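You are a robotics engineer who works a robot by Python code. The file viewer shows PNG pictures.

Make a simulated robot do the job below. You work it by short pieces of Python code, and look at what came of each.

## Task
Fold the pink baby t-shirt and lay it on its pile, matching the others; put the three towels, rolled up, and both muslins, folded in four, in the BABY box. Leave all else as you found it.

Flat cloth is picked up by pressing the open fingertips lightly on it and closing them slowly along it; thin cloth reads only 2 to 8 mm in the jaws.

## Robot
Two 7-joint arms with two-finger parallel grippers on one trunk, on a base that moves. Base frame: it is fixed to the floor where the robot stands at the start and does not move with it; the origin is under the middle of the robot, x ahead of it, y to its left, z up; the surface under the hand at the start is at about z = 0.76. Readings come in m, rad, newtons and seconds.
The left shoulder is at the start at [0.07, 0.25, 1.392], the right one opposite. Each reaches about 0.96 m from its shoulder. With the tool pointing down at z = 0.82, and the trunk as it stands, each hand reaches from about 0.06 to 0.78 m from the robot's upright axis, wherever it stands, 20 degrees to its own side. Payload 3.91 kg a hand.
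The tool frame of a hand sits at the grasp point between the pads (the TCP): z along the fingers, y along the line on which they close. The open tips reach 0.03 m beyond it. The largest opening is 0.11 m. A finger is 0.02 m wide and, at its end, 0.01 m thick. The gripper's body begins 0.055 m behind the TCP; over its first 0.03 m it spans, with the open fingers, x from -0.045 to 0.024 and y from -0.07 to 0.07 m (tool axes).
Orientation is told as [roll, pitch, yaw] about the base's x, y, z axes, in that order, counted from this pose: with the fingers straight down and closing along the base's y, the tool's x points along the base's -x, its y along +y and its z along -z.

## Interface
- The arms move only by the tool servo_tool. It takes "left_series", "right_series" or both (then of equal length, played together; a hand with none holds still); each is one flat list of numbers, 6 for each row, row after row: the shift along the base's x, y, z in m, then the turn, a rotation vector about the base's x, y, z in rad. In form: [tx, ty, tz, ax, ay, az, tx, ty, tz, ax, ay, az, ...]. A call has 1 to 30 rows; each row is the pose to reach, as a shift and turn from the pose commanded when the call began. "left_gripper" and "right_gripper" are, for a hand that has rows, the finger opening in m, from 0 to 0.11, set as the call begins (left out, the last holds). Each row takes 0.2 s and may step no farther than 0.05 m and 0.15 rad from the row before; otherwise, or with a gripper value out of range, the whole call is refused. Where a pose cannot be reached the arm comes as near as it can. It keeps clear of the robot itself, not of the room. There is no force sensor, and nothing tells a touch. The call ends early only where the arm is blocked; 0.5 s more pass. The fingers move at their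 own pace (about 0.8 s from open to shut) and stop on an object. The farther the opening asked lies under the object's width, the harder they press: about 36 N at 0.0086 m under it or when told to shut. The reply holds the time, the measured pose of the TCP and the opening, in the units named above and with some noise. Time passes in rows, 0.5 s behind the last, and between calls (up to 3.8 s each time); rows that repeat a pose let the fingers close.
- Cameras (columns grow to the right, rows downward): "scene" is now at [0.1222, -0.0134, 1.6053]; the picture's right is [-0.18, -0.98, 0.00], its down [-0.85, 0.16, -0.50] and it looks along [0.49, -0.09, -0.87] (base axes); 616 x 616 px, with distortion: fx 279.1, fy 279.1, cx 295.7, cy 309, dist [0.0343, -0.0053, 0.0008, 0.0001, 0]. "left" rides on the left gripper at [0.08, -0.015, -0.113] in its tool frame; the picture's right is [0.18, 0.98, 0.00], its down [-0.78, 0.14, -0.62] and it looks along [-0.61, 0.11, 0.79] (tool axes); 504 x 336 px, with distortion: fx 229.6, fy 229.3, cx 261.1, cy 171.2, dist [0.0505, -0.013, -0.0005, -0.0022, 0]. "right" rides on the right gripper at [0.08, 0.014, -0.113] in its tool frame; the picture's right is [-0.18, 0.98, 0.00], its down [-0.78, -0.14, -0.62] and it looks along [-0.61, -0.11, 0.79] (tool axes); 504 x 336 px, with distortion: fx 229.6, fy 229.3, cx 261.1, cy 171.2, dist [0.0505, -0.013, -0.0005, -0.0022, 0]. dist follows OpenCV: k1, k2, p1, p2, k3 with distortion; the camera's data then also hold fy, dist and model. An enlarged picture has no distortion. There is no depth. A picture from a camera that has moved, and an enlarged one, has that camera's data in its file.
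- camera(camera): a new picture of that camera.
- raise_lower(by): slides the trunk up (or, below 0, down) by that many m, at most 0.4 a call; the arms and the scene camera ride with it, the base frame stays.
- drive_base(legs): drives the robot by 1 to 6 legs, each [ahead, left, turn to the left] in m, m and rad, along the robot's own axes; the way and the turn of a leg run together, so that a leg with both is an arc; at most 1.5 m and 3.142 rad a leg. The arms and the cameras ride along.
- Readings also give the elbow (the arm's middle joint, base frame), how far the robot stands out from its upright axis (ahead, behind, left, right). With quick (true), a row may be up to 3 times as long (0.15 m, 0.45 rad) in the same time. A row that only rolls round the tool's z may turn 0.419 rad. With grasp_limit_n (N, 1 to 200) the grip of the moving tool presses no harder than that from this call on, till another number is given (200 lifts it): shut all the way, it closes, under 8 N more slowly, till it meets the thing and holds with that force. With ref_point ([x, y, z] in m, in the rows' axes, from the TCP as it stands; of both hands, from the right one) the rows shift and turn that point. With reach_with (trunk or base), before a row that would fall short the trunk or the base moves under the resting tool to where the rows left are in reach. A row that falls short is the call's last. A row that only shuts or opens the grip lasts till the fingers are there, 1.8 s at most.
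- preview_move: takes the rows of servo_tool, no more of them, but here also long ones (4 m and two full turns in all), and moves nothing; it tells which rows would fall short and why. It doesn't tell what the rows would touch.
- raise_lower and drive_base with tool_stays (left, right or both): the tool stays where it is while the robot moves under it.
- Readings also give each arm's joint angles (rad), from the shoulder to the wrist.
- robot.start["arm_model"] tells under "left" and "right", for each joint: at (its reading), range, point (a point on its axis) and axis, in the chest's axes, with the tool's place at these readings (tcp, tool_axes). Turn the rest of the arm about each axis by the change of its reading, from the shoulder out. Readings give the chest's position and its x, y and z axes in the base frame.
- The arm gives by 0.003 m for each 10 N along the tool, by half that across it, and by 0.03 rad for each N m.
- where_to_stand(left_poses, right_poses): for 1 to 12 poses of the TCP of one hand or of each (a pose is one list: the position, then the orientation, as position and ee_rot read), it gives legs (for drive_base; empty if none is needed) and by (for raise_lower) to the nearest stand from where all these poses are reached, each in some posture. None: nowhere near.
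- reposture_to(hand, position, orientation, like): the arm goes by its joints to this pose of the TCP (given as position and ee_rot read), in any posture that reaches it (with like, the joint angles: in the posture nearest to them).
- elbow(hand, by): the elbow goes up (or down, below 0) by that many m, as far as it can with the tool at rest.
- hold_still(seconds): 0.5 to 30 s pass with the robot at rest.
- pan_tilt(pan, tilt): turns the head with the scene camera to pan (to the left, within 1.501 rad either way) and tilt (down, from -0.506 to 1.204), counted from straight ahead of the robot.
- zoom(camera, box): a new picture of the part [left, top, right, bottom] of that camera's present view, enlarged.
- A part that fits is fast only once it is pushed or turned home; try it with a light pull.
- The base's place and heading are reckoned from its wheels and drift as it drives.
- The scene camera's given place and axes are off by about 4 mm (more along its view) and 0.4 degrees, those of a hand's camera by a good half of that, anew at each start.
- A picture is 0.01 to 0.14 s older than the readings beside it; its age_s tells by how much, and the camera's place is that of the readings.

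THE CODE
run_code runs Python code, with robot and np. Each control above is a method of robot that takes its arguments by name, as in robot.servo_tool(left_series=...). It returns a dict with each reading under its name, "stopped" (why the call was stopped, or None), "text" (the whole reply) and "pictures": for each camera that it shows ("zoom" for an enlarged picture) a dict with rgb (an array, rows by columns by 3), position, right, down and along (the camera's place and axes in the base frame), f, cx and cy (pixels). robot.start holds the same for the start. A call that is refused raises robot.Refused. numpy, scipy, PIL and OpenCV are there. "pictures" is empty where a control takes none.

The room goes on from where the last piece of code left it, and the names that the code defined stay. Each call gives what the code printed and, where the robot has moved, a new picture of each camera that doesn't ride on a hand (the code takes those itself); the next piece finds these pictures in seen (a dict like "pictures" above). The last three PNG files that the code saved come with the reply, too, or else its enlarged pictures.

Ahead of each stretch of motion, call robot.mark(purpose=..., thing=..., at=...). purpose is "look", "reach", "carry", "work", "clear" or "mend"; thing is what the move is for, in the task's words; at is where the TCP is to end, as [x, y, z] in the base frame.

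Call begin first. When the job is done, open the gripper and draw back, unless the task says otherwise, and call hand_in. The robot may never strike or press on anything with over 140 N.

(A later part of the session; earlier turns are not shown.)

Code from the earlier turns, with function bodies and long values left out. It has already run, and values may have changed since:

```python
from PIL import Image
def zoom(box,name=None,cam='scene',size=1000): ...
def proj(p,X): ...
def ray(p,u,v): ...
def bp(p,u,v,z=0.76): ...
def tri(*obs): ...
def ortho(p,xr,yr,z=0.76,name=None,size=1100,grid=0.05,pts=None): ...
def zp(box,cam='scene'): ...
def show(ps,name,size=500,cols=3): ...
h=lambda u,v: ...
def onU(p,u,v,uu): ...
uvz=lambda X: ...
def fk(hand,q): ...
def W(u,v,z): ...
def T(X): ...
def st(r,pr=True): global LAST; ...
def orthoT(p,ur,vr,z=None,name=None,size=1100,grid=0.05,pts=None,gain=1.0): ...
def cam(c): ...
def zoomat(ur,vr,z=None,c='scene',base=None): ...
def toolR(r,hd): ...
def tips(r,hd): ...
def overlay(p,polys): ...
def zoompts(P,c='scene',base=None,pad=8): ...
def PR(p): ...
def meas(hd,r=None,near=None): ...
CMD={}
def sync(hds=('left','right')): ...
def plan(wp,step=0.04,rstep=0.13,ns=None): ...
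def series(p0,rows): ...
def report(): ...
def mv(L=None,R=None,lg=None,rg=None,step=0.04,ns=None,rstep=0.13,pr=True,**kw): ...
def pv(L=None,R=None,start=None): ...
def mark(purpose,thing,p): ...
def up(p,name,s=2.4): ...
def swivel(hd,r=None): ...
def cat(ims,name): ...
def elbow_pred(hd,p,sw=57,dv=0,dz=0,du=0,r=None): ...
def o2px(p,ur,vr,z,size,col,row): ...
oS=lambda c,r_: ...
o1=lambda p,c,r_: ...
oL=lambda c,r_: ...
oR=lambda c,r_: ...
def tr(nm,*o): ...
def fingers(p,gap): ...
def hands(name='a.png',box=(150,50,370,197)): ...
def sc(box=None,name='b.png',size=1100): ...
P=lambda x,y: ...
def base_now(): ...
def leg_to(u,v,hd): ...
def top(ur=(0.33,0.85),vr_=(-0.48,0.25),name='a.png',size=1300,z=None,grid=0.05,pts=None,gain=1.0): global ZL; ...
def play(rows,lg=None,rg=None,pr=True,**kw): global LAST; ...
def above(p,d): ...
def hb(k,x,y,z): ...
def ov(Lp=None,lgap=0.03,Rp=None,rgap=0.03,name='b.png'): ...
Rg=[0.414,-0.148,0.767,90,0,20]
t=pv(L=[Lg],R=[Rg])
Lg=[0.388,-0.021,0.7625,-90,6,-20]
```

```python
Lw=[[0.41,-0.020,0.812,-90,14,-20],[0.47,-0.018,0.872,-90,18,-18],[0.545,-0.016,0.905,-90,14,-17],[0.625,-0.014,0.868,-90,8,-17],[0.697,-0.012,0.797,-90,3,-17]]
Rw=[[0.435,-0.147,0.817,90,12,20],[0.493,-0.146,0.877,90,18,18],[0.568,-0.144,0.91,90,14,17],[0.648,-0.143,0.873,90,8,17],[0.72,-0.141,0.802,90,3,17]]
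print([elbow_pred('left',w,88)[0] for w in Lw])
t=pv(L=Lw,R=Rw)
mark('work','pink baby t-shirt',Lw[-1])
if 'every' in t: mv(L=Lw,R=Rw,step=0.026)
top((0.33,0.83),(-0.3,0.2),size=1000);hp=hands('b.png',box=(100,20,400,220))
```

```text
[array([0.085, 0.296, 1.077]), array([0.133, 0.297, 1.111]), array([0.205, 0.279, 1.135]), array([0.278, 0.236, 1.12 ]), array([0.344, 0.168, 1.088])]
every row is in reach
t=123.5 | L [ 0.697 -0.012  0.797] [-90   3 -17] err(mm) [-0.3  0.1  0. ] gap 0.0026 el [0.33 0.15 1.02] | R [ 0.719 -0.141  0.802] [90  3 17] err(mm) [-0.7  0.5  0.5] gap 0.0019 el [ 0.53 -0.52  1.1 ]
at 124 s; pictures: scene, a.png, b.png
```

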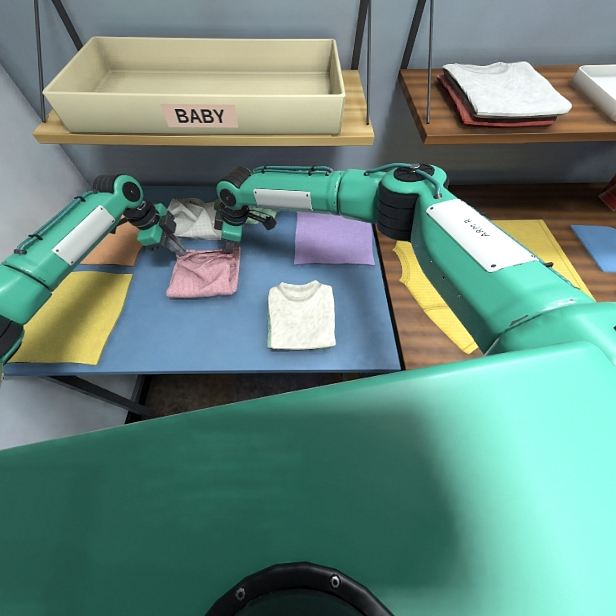

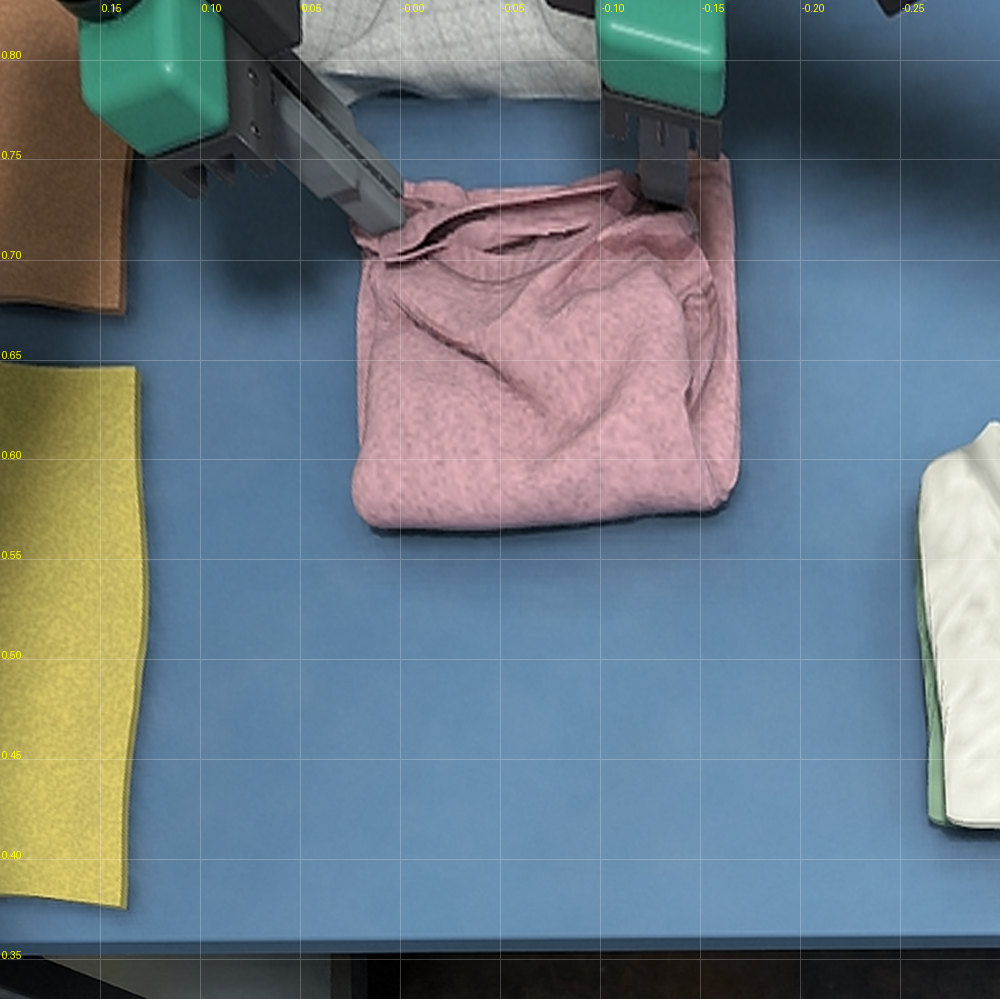

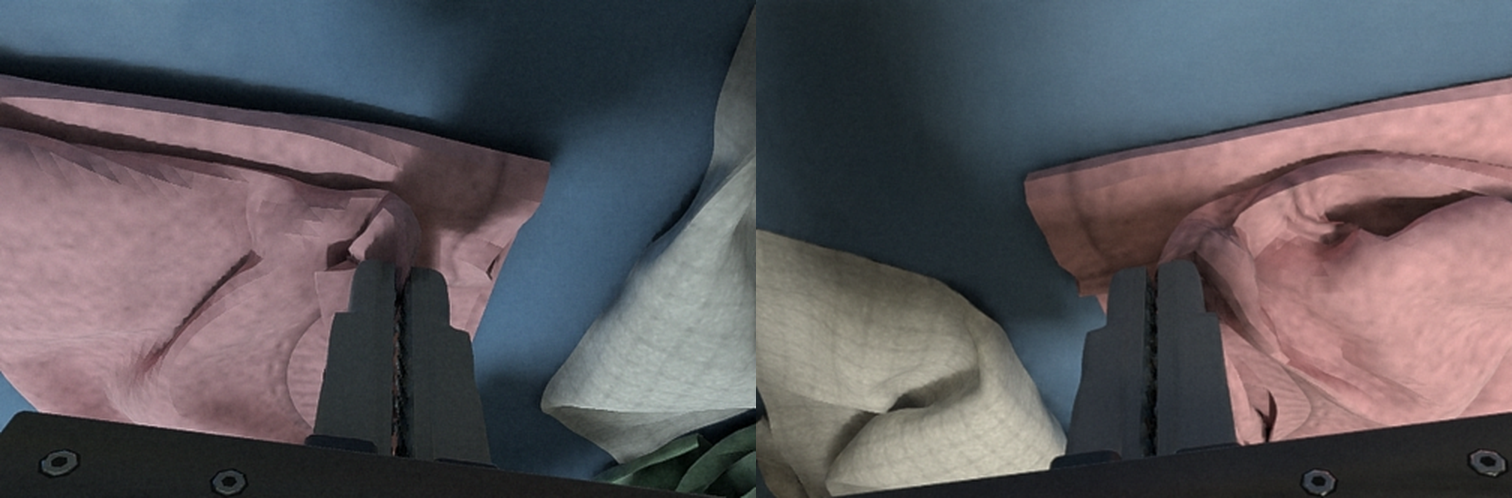

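```python
Lw=[[0.708,-0.011,0.79,-90,3,-17]];Rw=[[0.731,-0.153,0.795,90,3,17]]
mark('work','pink baby t-shirt',Lw[-1])
mv(L=Lw,R=Rw,ns=[2],pr=False)
Lw=[[0.712,-0.011,0.787,-90,4,-17],[0.755,-0.011,0.786,-90,10,-17],[0.758,0.005,0.82,-85,15,-17],[0.66,0.06,0.86,-45,12,-10]]
Rw=[[0.735,-0.153,0.792,90,4,17],[0.775,-0.155,0.791,90,12,17],[0.778,-0.172,0.825,85,17,17],[0.68,-0.24,0.865,45,12,10]]
t=pv(L=Lw,R=Rw)
mark('clear','pink baby t-shirt',Lw[-1])
if 'every' in t: mv(L=Lw,R=Rw,lg=0.024,rg=0.024,ns=[3,None,None,None],step=[0.02,0.014,0.025,0.035])
top((0.48,0.83),(-0.25,0.10),size=1000,z=0.77,grid=0.025);hp=hands('b.png',box=(0,0,504,336))
```

```text
every row is in reach
t=128.0 | L [0.66  0.061 0.859] [-45  12 -10] err(mm) [-0.5  0.7 -0.6] gap 0.0237 el [0.26 0.22 1.04] | R [ 0.68  -0.24   0.865] [45 12 10] err(mm) [0.1 0.1 0.2] gap 0.0237 el [ 0.55 -0.63  1.16]
at 128 s; pictures: scene, a.png, b.png
```

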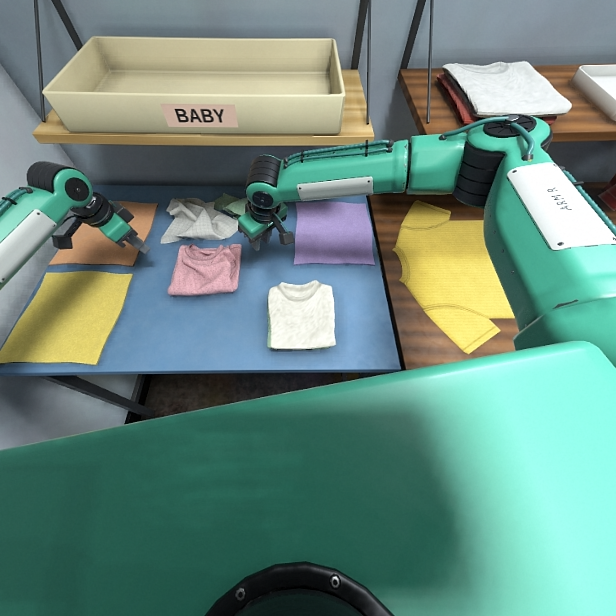

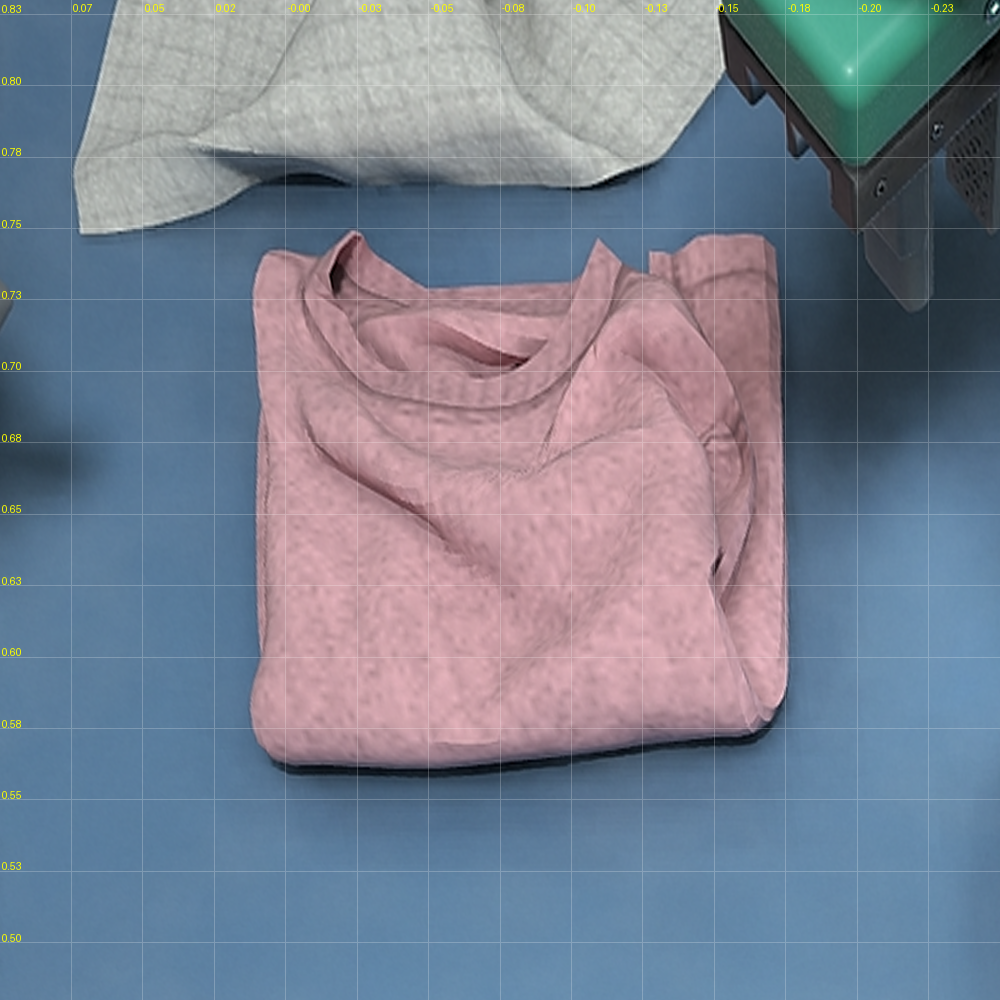

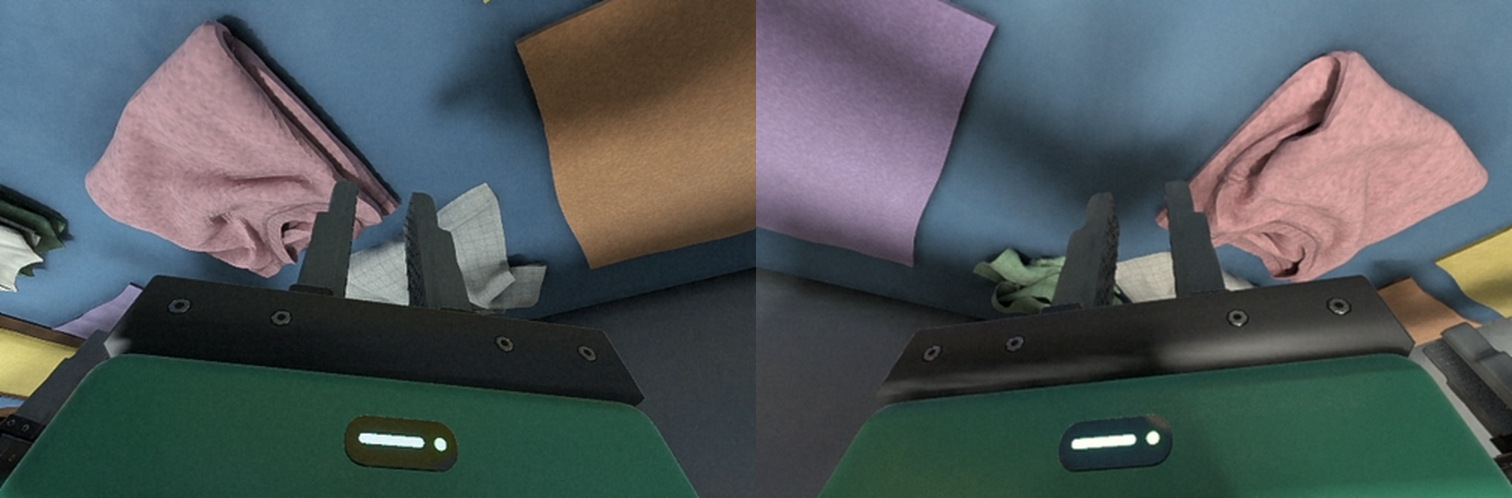

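```python
Lh=[0.555,-0.024,0.815,-90,42,-15];Rh=[0.575,-0.138,0.82,90,42,15]
mark('reach','pink baby t-shirt',Lh)
r=robot.raise_lower(by=0.16,tool_stays='both');LAST=r;print(r['stopped']);report();sync()
Lw=[[0.60,0.01,0.845,-68,28,-13],Lh];Rw=[[0.62,-0.185,0.85,68,28,13],Rh]
t=pv(L=Lw+[[0.565,-0.024,0.775,-90,42,-15],[0.55,-0.1,0.96,-90,60,-15],[0.55,-0.29,0.96,-90,60,-15],[0.42,-0.29,0.81,-90,42,-15]],R=Rw+[[0.585,-0.138,0.78,90,42,15],[0.56,-0.214,0.96,90,60,15],[0.56,-0.404,0.96,90,60,15],[0.43,-0.404,0.815,90,42,15]])
print(elbow_pred('left',Lh,85))
if 'every' in t: mv(L=Lw,R=Rw,lg=0.045,rg=0.045,step=0.035)
hp=hands('b.png',box=(60,0,440,250));top((0.36,0.8),(-0.48,0.10),size=1200,z=0.79,grid=0.025)
```

```text
None
t=130.8 | L [0.66  0.06  0.859] [-45  12 -10] err(mm) [ 0.4  0.3 -1.5] gap 0.0237 el [0.26 0.19 1.14] | R [ 0.68  -0.239  0.864] [45 12 10] err(mm) [-0.2  0.6 -0.9] gap 0.0237 el [ 0.53 -0.6   1.24] 
every row is in reach
(array([0.147, 0.234, 1.127]), np.float64(0.532), np.float64(0.44))
t=133.0 | L [ 0.555 -0.025  0.816] [-90  42 -15] err(mm) [-0.4 -1.   1. ] gap 0.0448 el [0.12 0.22 1.1 ] | R [ 0.575 -0.138  0.821] [90 42 15] err(mm) [ 0.4 -0.4  1.1] gap 0.0448 el [ 0.5  -0.48  1.2 ]
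at 133 s; pictures: scene, b.png, a.png
```

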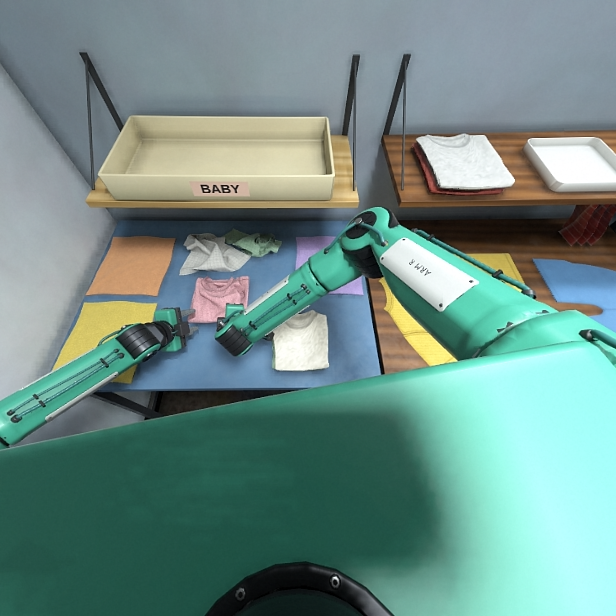

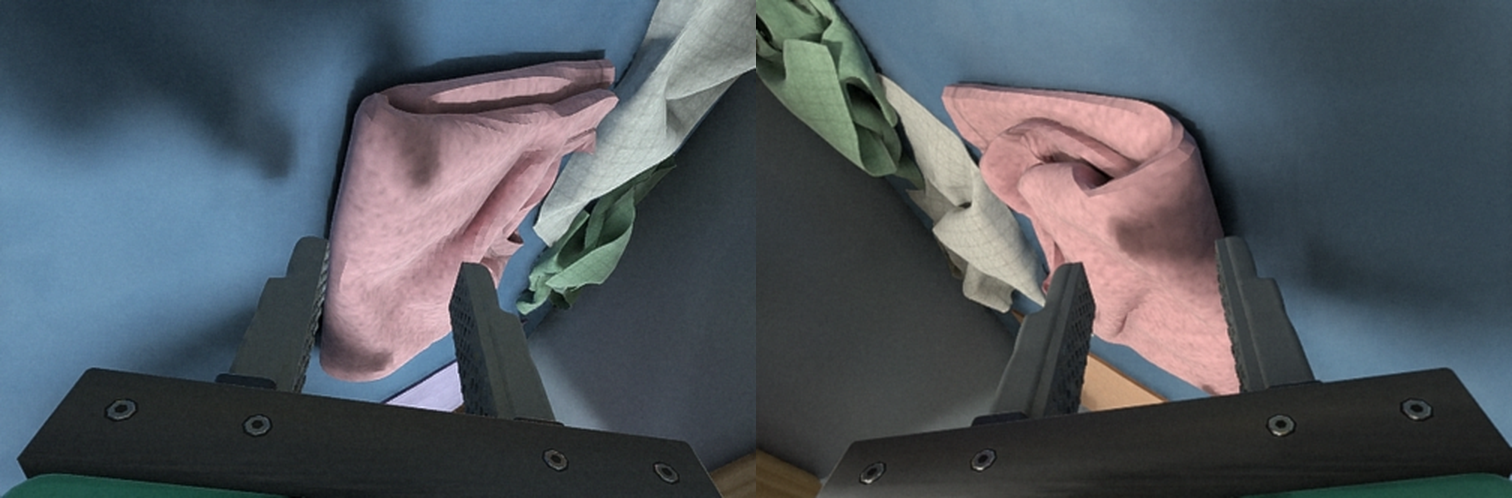

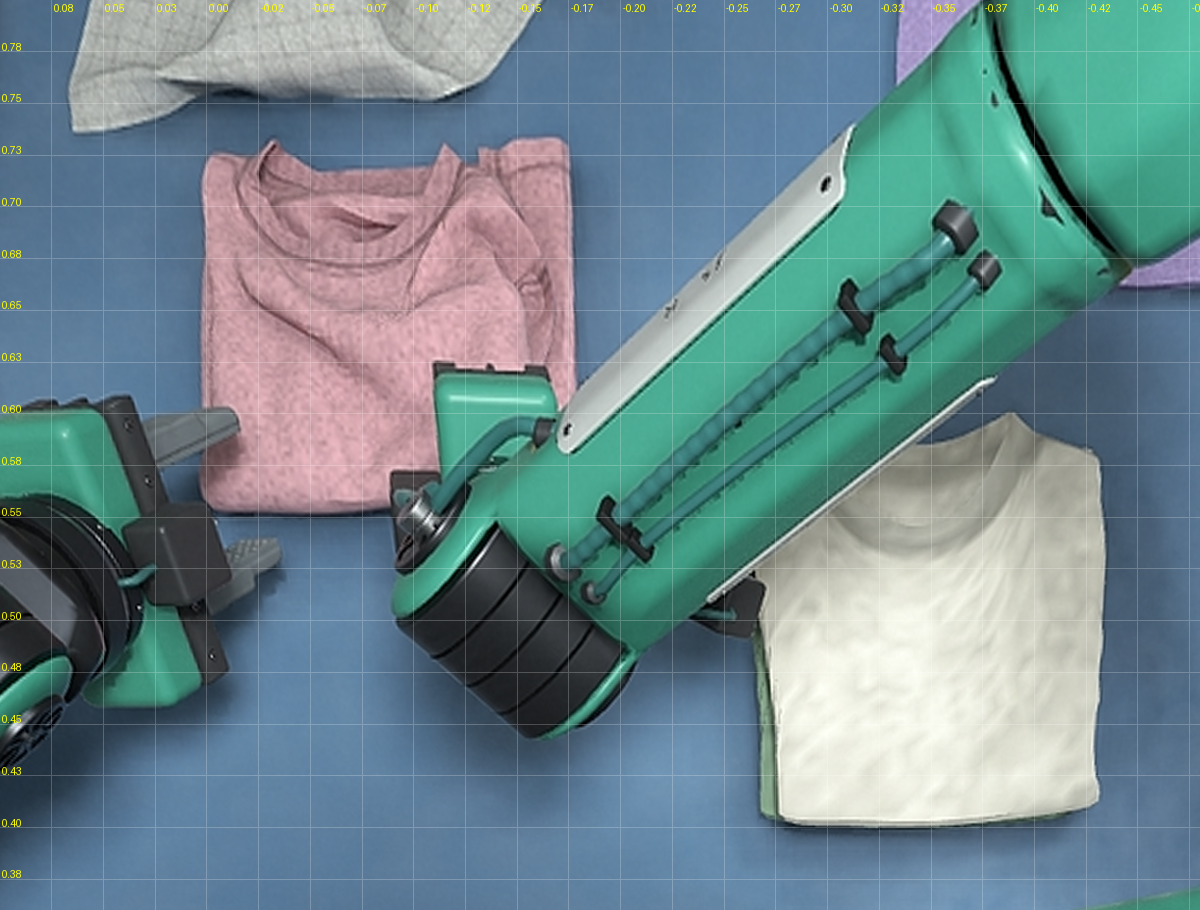

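```python
for q in((356,120,0.768),(340,180,0.768),(326,280,0.768),(385,93,0.77)):print(q,np.round(hb(0,*q),3))
for q in((1197,150,0.772),(1213,205,0.772),(1232,300,0.772),(1160,105,0.774)):print(q,np.round(hb(1,*q),3))
def lowest(p,gap):
    f=fingers(p,gap).reshape(-1,3);R=PR(list(p)+[0]*(6-len(p)))[1];return (f+0.002*R.apply([0,0,-1]))[:,2].min()
def zfor(p,gap,zc):
    q=list(p)+[0]*(6-len(p));return q[2]+zc-lowest(q,gap)
# contact heights seen so far (lowest fingertip corner, told), on two layers of shirt
print(lowest([0.527,0.069,0.762,0,0,0],0.04),lowest([0.52,-0.075,0.7655,0,20,0],0.11),lowest([0.514,0.098,0.7644,0,18,0],0.03),lowest([0.388,-0.021,0.7657,-90,6,-20],0.036))
print(lowest([0.527,-0.197,0.766,0,0,0],0.04),lowest([0.764,-0.176,0.771,0,20,0],0.03),lowest([0.742,0.041,0.7726,0,32,2],0.03))
```

```text
(356, 120, 0.768) [0.564 0.004 0.768]
(340, 180, 0.768) [ 0.563 -0.02   0.768]
(326, 280, 0.768) [ 0.567 -0.079  0.768]
(385, 93, 0.77) [0.573 0.014 0.77 ]
(1197, 150, 0.772) [ 0.588 -0.154  0.772]
(1213, 205, 0.772) [ 0.586 -0.129  0.772]
(1232, 300, 0.772) [ 0.585 -0.069  0.772]
(1160, 105, 0.774) [ 0.6   -0.171  0.774]
0.76 0.7602004133251714 0.7594077170236602 0.7575497693122397
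0.764 0.7657004133251715 0.7647791391898896
at 133 s; pictures: none, as the robot has not moved
```

```python
Lg=[0.584,-0.023,0.78,-90,25,-15];Rg=[0.607,-0.134,0.78,90,25,15]
Lg[2]=zfor(Lg,0.055,0.758);Rg[2]=zfor(Rg,0.055,0.7625);print(Lg,Rg)
def sh(p,du=0,dv=0,dz=0,**k):
    q=list(p)+[0]*(6-len(p));q[0]+=du;q[1]+=dv;q[2]+=dz
    for n,i in(('sp',3),('tu',4),('tv',5)):
        if n in k:q[i]=k[n]
    return q
t=pv(L=[Lg],R=[Rg])
mark('reach','pink baby t-shirt',Lg)
if 'every' in t:
    mv(L=[sh(Lg,-0.008,0,0.018,tu=29),Lg],R=[sh(Rg,-0.008,0,0.018,tu=29),Rg],lg=0.055,rg=0.055,step=[0.02,0.01])
    hp=hands('a.png',box=(130,50,390,223))
    mv(L=[sh(Lg,-0.004,0,-0.007)],R=[sh(Rg,-0.004,0,-0.007)],lg=0,rg=0,ns=[5],grasp_limit_n=20)
    hp=hands('b.png',box=(130,50,390,223))
```

```text
[0.584, -0.023, np.float64(0.7779185234506799), -90, 25, -15] [0.607, -0.134, np.float64(0.7824185234506799), 90, 25, 15]
every row is in reach
t=134.9 | L [ 0.584 -0.023  0.779] [-90  25 -15] err(mm) [-0.3  0.2  1.2] gap 0.0548 el [0.2  0.21 1.12] | R [ 0.607 -0.135  0.783] [90 25 15] err(mm) [ 0.5 -0.8  0.6] gap 0.0548 el [ 0.51 -0.48  1.2 ] 
t=137.0 | L [ 0.579 -0.023  0.772] [-90  25 -15] err(mm) [-0.6 -0.4  1.4] gap 0.0092 el [0.2  0.21 1.12] | R [ 0.603 -0.135  0.776] [90 25 15] err(mm) [ 0.3 -1.3  0.9] gap 0.0096 el [ 0.51 -0.48  1.2 ]
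at 137 s; pictures: scene, a.png, b.png
```

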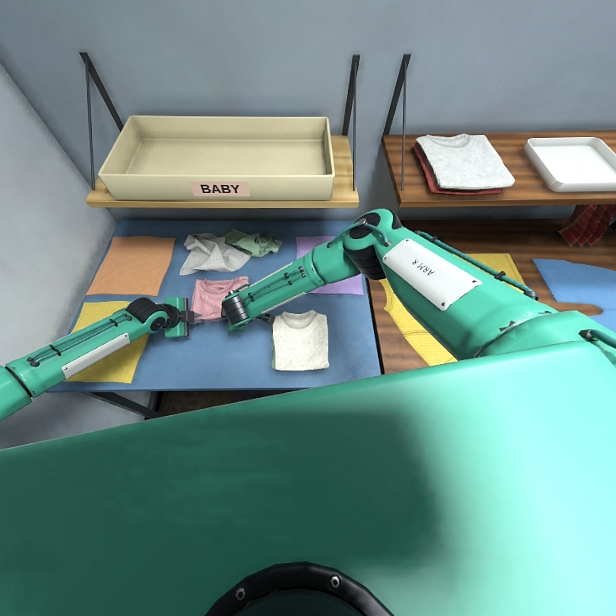

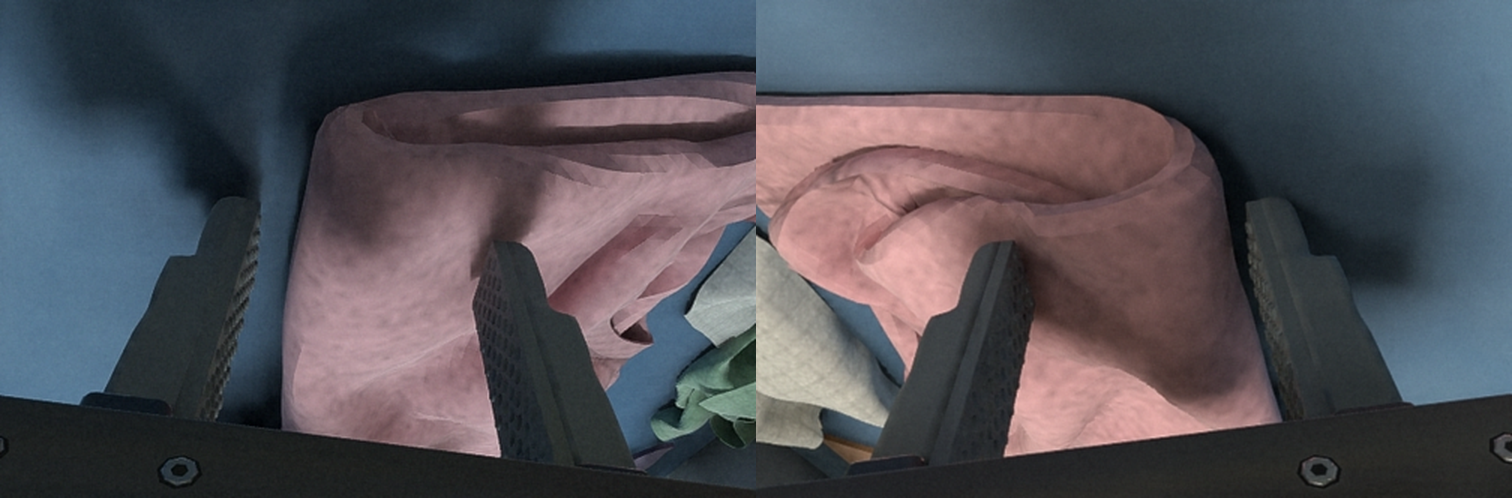

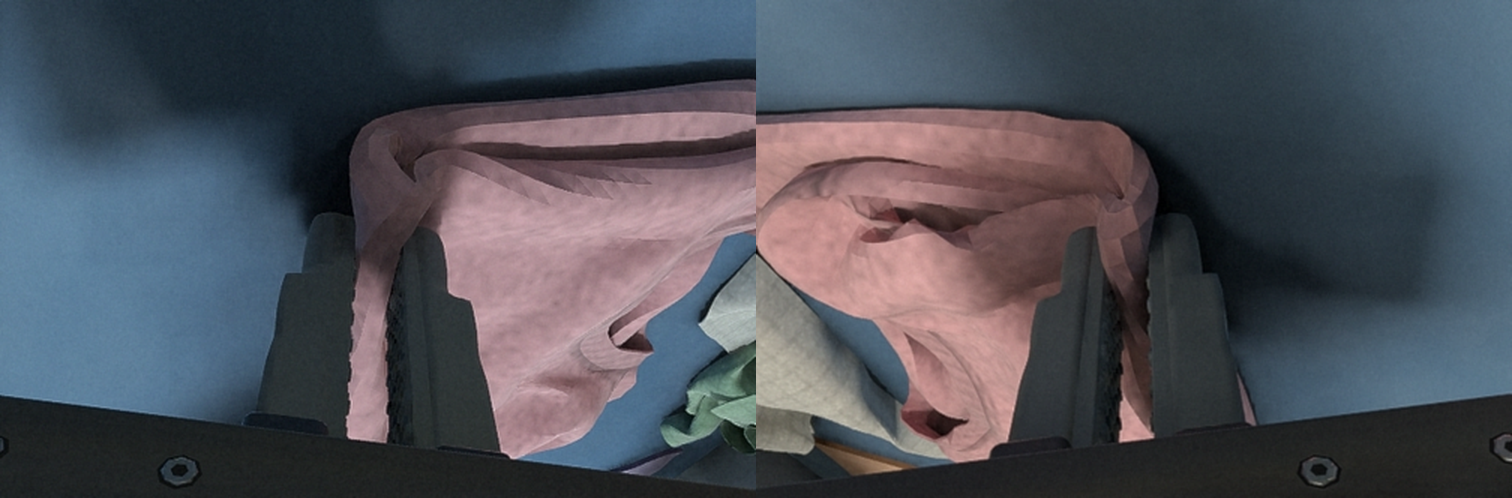

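```python
Lw=[[0.575,-0.023,0.83,-90,42,-15],[0.565,-0.04,0.935,-90,60,-15],[0.555,-0.16,0.965,-90,65,-15],[0.545,-0.289,0.965,-90,65,-15]]
Rw=[sh(w,0.015,-0.113,0.005,sp=90,tv=15) for w in Lw];Rw[0][0]+=0.005
print([elbow_pred('left',w,85)[0] for w in Lw])
t=pv(L=Lw,R=Rw)
mark('carry','pink baby t-shirt',Lw[-1])
if 'every' in t: mv(L=Lw,R=Rw,step=0.024)
hp=hands('b.png',box=(0,0,504,336));sc([200,230,400,430],'a.png')
```

```text
[array([0.162, 0.234, 1.137]), array([0.132, 0.256, 1.158]), array([0.237, 0.216, 1.163]), array([0.35 , 0.109, 1.164])]
every row is in reach
t=142.6 | L [ 0.544 -0.29   0.966] [-90  65 -15] err(mm) [-0.8 -0.5  1.5] gap 0.0078 el [0.11 0.03 0.97] | R [ 0.561 -0.403  0.97 ] [90 65 15] err(mm) [ 0.7 -1.1  0.3] gap 0.0070 el [ 0.48 -0.76  1.22]
at 143 s; pictures: scene, b.png, a.png
```

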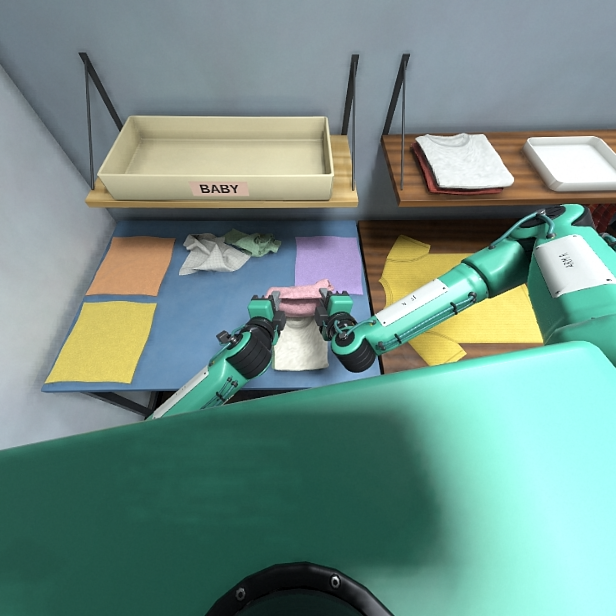

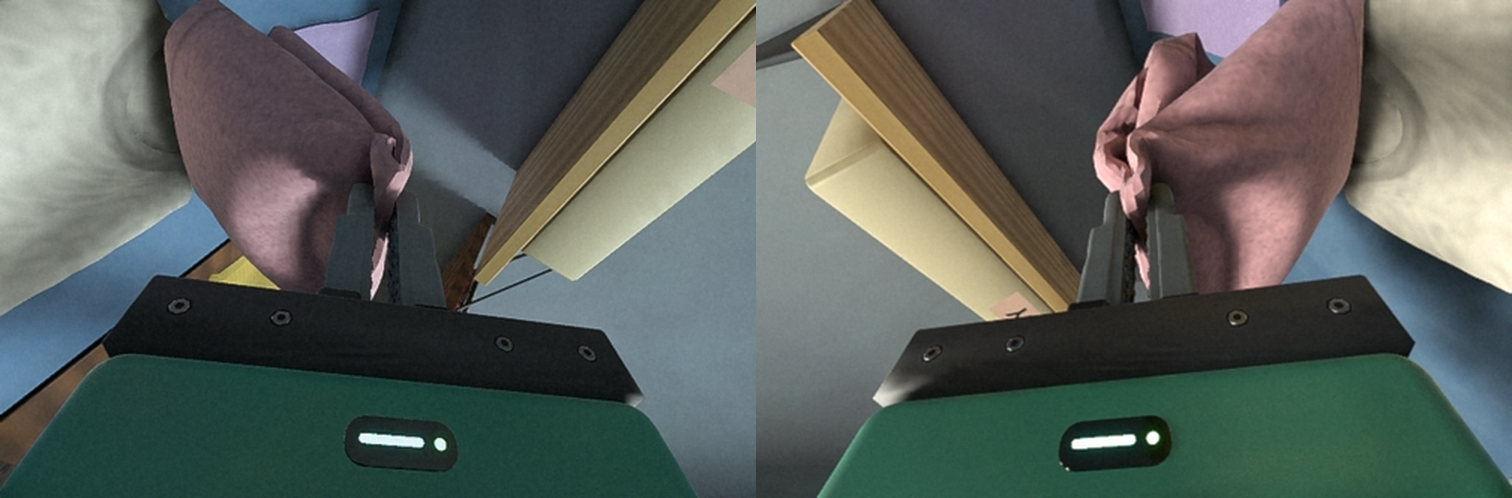

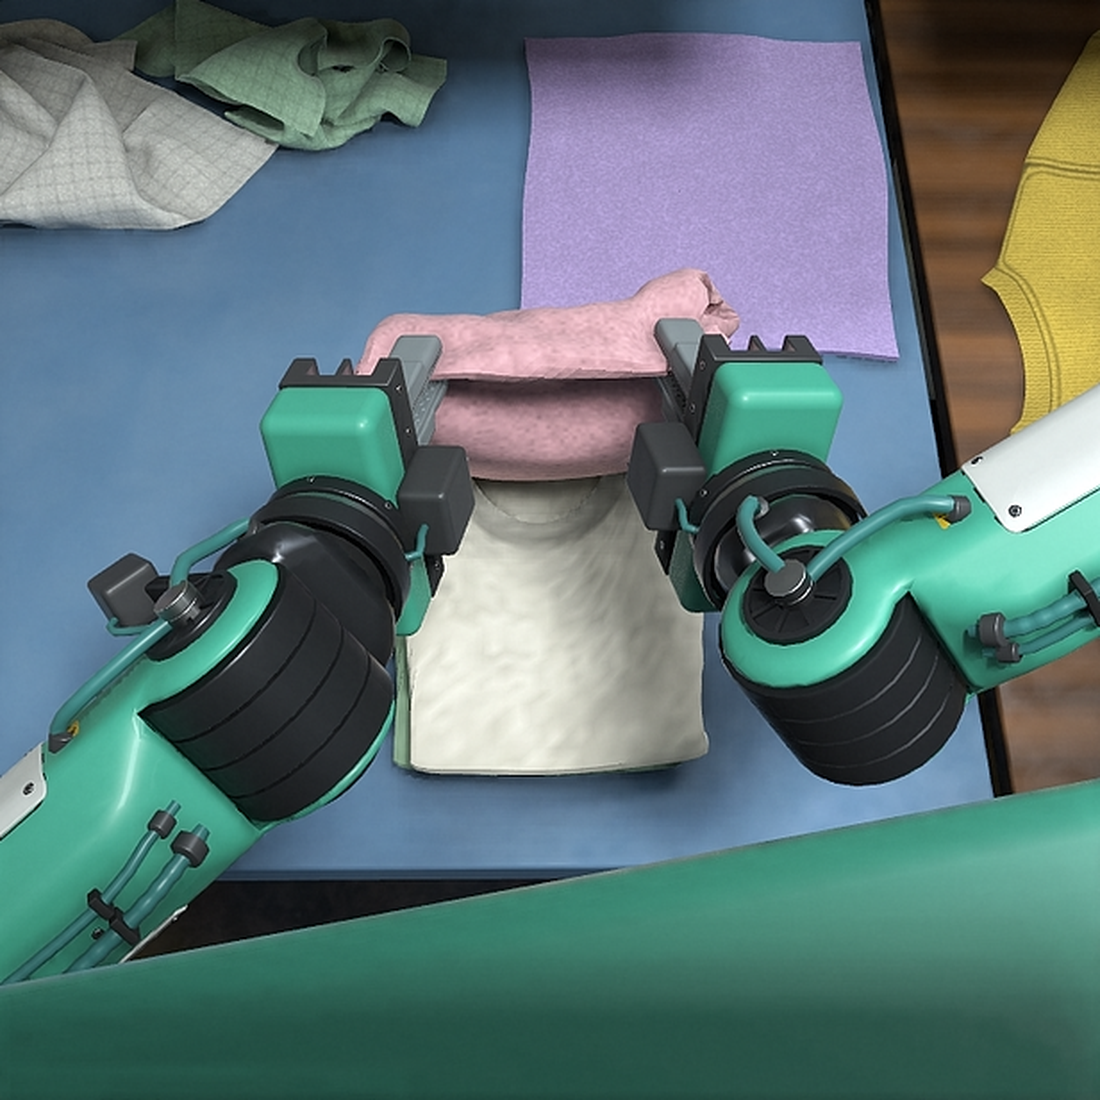

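```python
zs=zp([200,230,400,430]);k=616/1100
def edge_hit(ps,us,vs,ph,a,b):
    n=np.cross(ray(ph,*a),ray(ph,*b));d=ray(ps,us,vs);o=np.array(ps['position']);return T(o+d*((np.array(ph['position'])-o)@n)/(d@n))
print(edge_hit(zs,550*k,481*k,hp[0],(167/1.5,70/1.5),(188/1.5,175/1.5)))
print(edge_hit(zs,550*k,481*k,hp[1],((1363-756)/1.5,60/1.5),((1353-756)/1.5,160/1.5)))
# front neckline of the cream shirt
print(edge_hit(zs,545*k,508*k,hp[0],(123/1.5,75/1.5),(130/1.5,110/1.5)))
print(edge_hit(zs,545*k,508*k,hp[1],((1404-756)/1.5,100/1.5),((1399-756)/1.5,135/1.5)))
a=zp([0,0,300,200],'left');b=zp([204,0,504,200],'right')
cat([Image.fromarray(p['rgb']).resize((756,498),Image.LANCZOS) for p in(a,b)],'b.png')
```

```text
[ 0.54459541 -0.34943777  0.8409295 ]
[ 0.52343357 -0.34879785  0.88018637]
[ 0.56504119 -0.34759242  0.77000378]
[ 0.52448031 -0.34660901  0.84850401]
at 143 s; pictures: b.png
```

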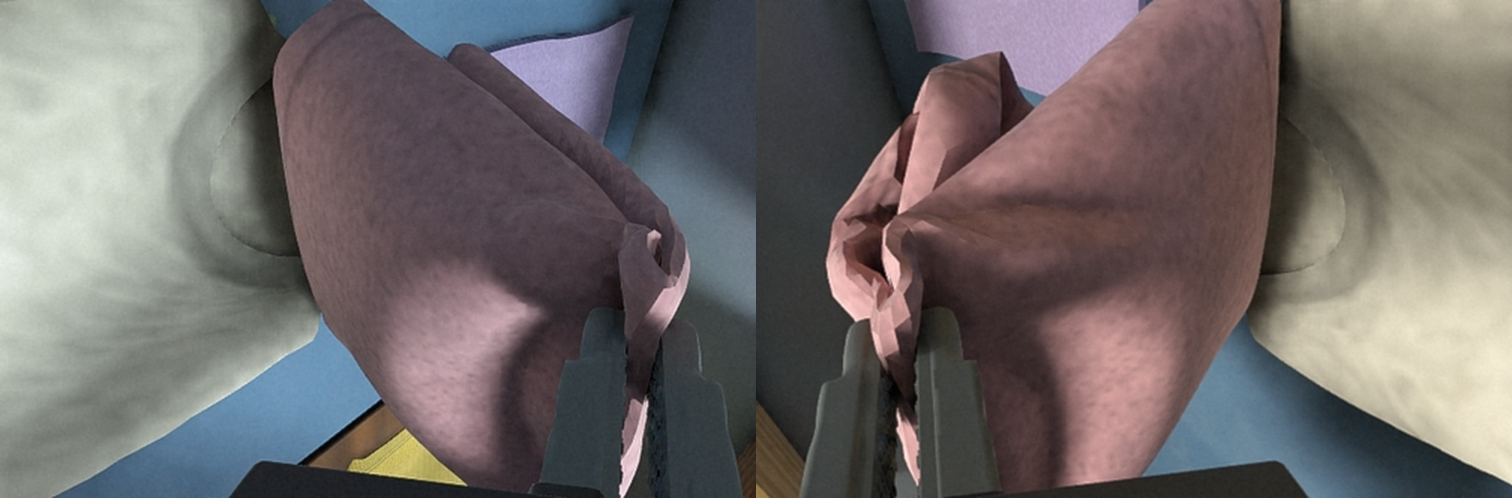

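```python
Lw=[[0.565,-0.29,0.957,-90,65,-15],[0.557,-0.29,0.93,-90,63,-15],[0.505,-0.29,0.875,-90,58,-15],[0.458,-0.29,0.835,-90,53,-15],[0.425,-0.29,0.815,-90,50,-15]]
Rw=[sh(w,0.014,-0.114,0.005,sp=90,tv=15) for w in Lw]
t=pv(L=Lw,R=Rw)
mark('carry','pink baby t-shirt',Lw[-1])
if 'every' in t: mv(L=Lw,R=Rw,step=[0.012,0.014,0.02,0.02,0.014])
hp=hands('b.png',box=(0,0,504,336));top((0.36,0.68),(-0.51,-0.19),size=1000,z=0.80,grid=0.025)
```

```text
every row is in reach
t=146.5 | L [ 0.424 -0.29   0.817] [-90  50 -15] err(mm) [-0.7 -0.3  1.9] gap 0.0078 el [0.02 0.04 0.98] | R [ 0.44  -0.405  0.821] [90 50 15] err(mm) [ 0.6 -1.1  0.8] gap 0.0070 el [ 0.43 -0.74  1.12]
at 147 s; pictures: scene, b.png, a.png
```

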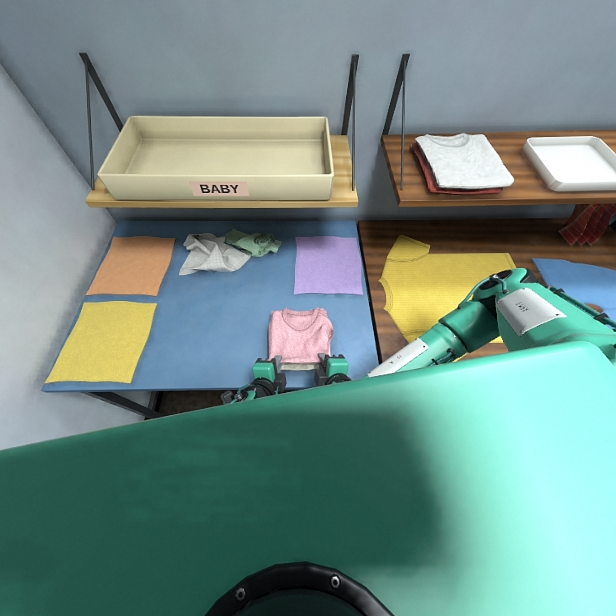

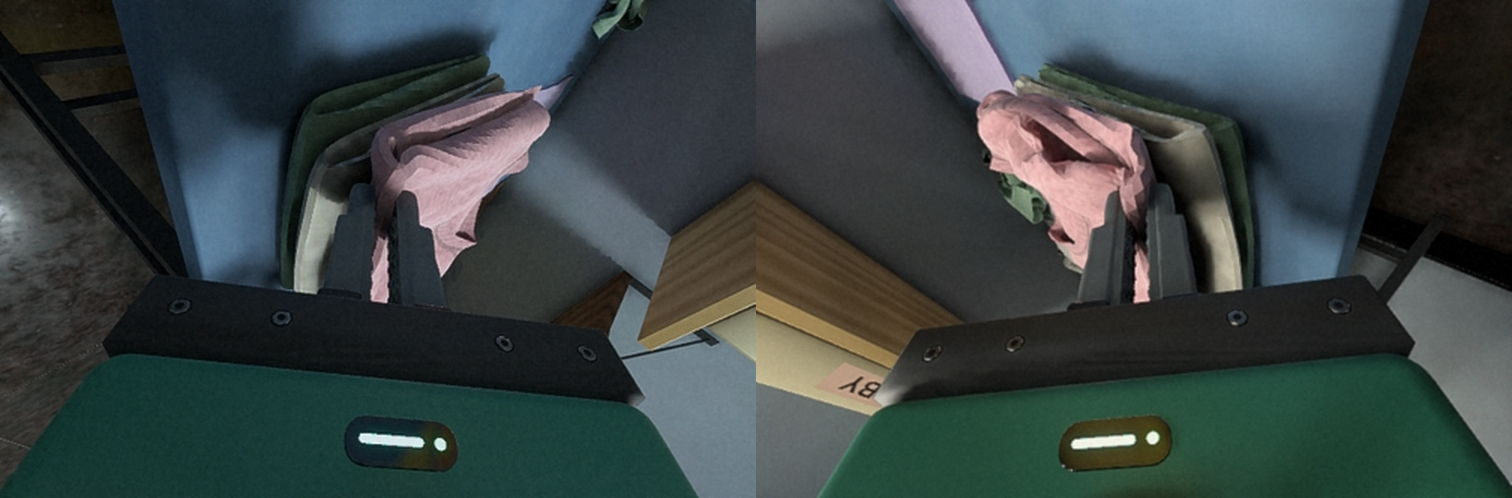

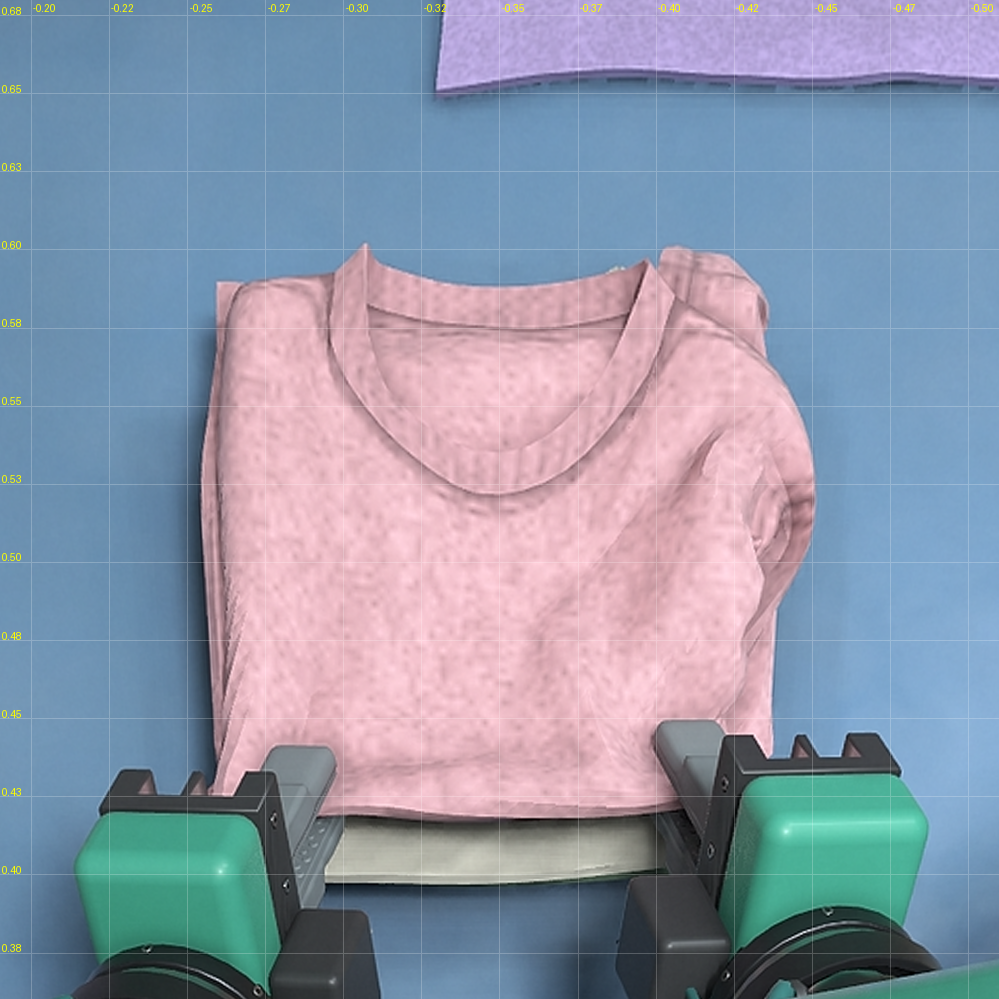

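```python
Lp=[0.419,-0.289,0.808,-90,50,-15];Rp=sh(Lp,0.013,-0.114,0.005,sp=90,tv=15)
mark('carry','pink baby t-shirt',Lp)
mv(L=[Lp],R=[Rp],ns=[2])
Lw=[sh(Lp,-0.002,0,0.003),sh(Lp,-0.04,0.008,0.027),[0.42,-0.20,0.90,-70,32,-12],[0.50,-0.06,0.90,-40,15,-5]]
Rw=[sh(Rp,-0.002,0,0.003),sh(Rp,-0.04,-0.008,0.027),[0.42,-0.46,0.905,70,32,12],[0.52,-0.50,0.905,40,15,5]]
t=pv(L=Lw,R=Rw)
mark('clear','pink baby t-shirt',Lw[-1])
if 'every' in t: mv(L=Lw,R=Rw,lg=0.032,rg=0.032,ns=[3,None,None,None],step=[0.02,0.018,0.04,0.04])
hp=hands('b.png',box=(0,0,504,336));top((0.36,0.68),(-0.51,-0.19),size=1000,z=0.80,grid=0.025)
```

```text
t=147.5 | L [ 0.418 -0.29   0.812] [-90  51 -15] err(mm) [-1.  -0.6  3.7] gap 0.0078 el [0.01 0.04 0.98] | R [ 0.433 -0.404  0.814] [90 50 15] err(mm) [ 0.5 -1.1  1.2] gap 0.0070 el [ 0.42 -0.75  1.11] 
every row is in reach
t=154.8 | L [ 0.5   -0.06   0.901] [-40  15  -5] err(mm) [-0.3  0.1  1.2] gap 0.0318 el [0.12 0.11 1.01] | R [ 0.521 -0.5    0.906] [40 15  5] err(mm) [ 1.  -0.4  0.8] gap 0.0322 el [ 0.41 -0.86  1.25]
at 155 s; pictures: scene, b.png, a.png
```

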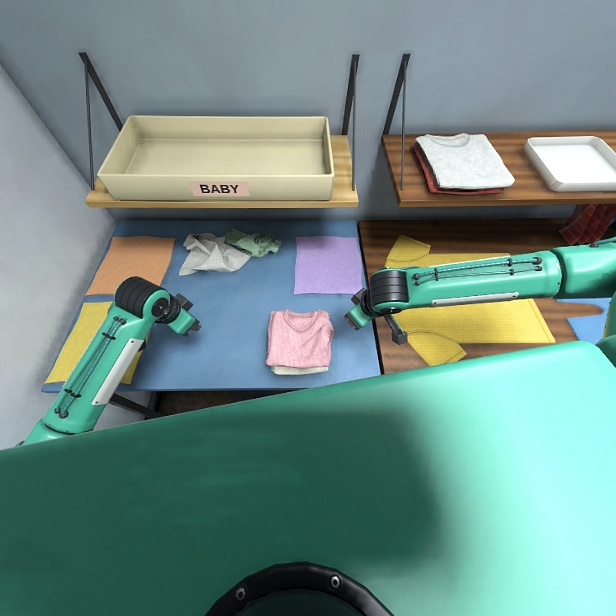

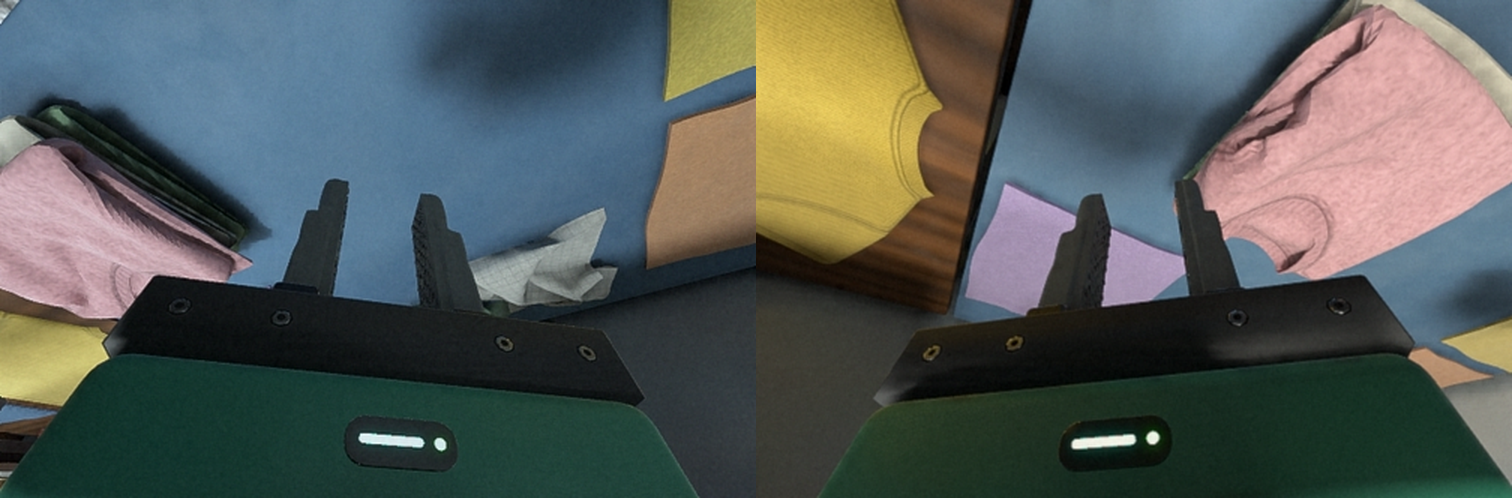

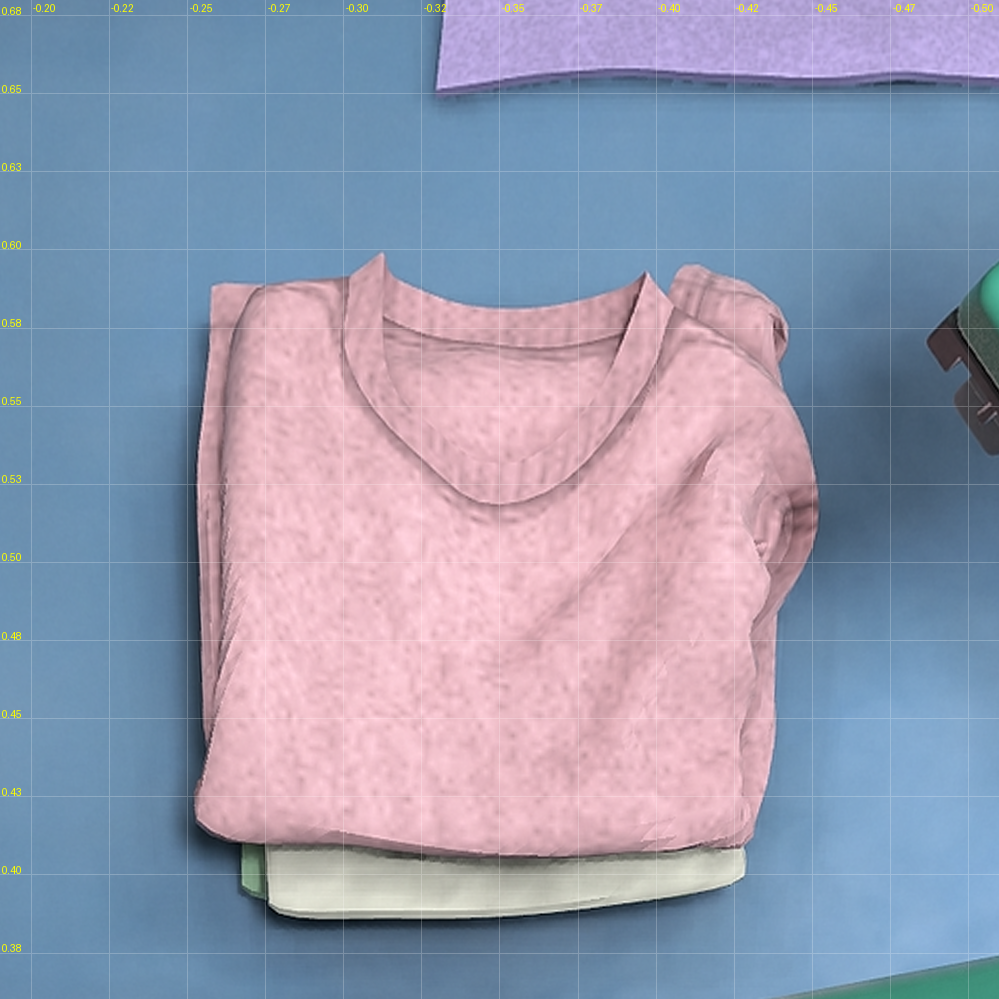

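```python
Rw=[[0.538,-0.485,0.84,75,5,12],[0.54,-0.468,0.803,90,0,14],[0.54,-0.436,0.803,90,0,14],[0.54,-0.462,0.812,90,0,14],[0.55,-0.50,0.88,70,5,10]]
t=pv(R=Rw)
mark('work','pink baby t-shirt',Rw[2])
if 'every' in t: mv(R=Rw,rg=0.022,step=[0.03,0.02,0.011,0.02,0.03])
top((0.36,0.68),(-0.51,-0.19),size=1000,z=0.81,grid=0.025)
top((0.33,1.05),(-0.62,0.42),name='b.png',size=1400)
```

```text
every row is in reach
t=158.7 | L [ 0.499 -0.061  0.901] [-40  15  -5] err(mm) [-0.7 -0.7  1.3] gap 0.0318 el [0.12 0.11 1.01] | R [ 0.551 -0.501  0.881] [70  5 10] err(mm) [ 0.8 -1.2  0.9] gap 0.0218 el [ 0.43 -0.85  1.27]
at 159 s; pictures: scene, a.png, b.png
```

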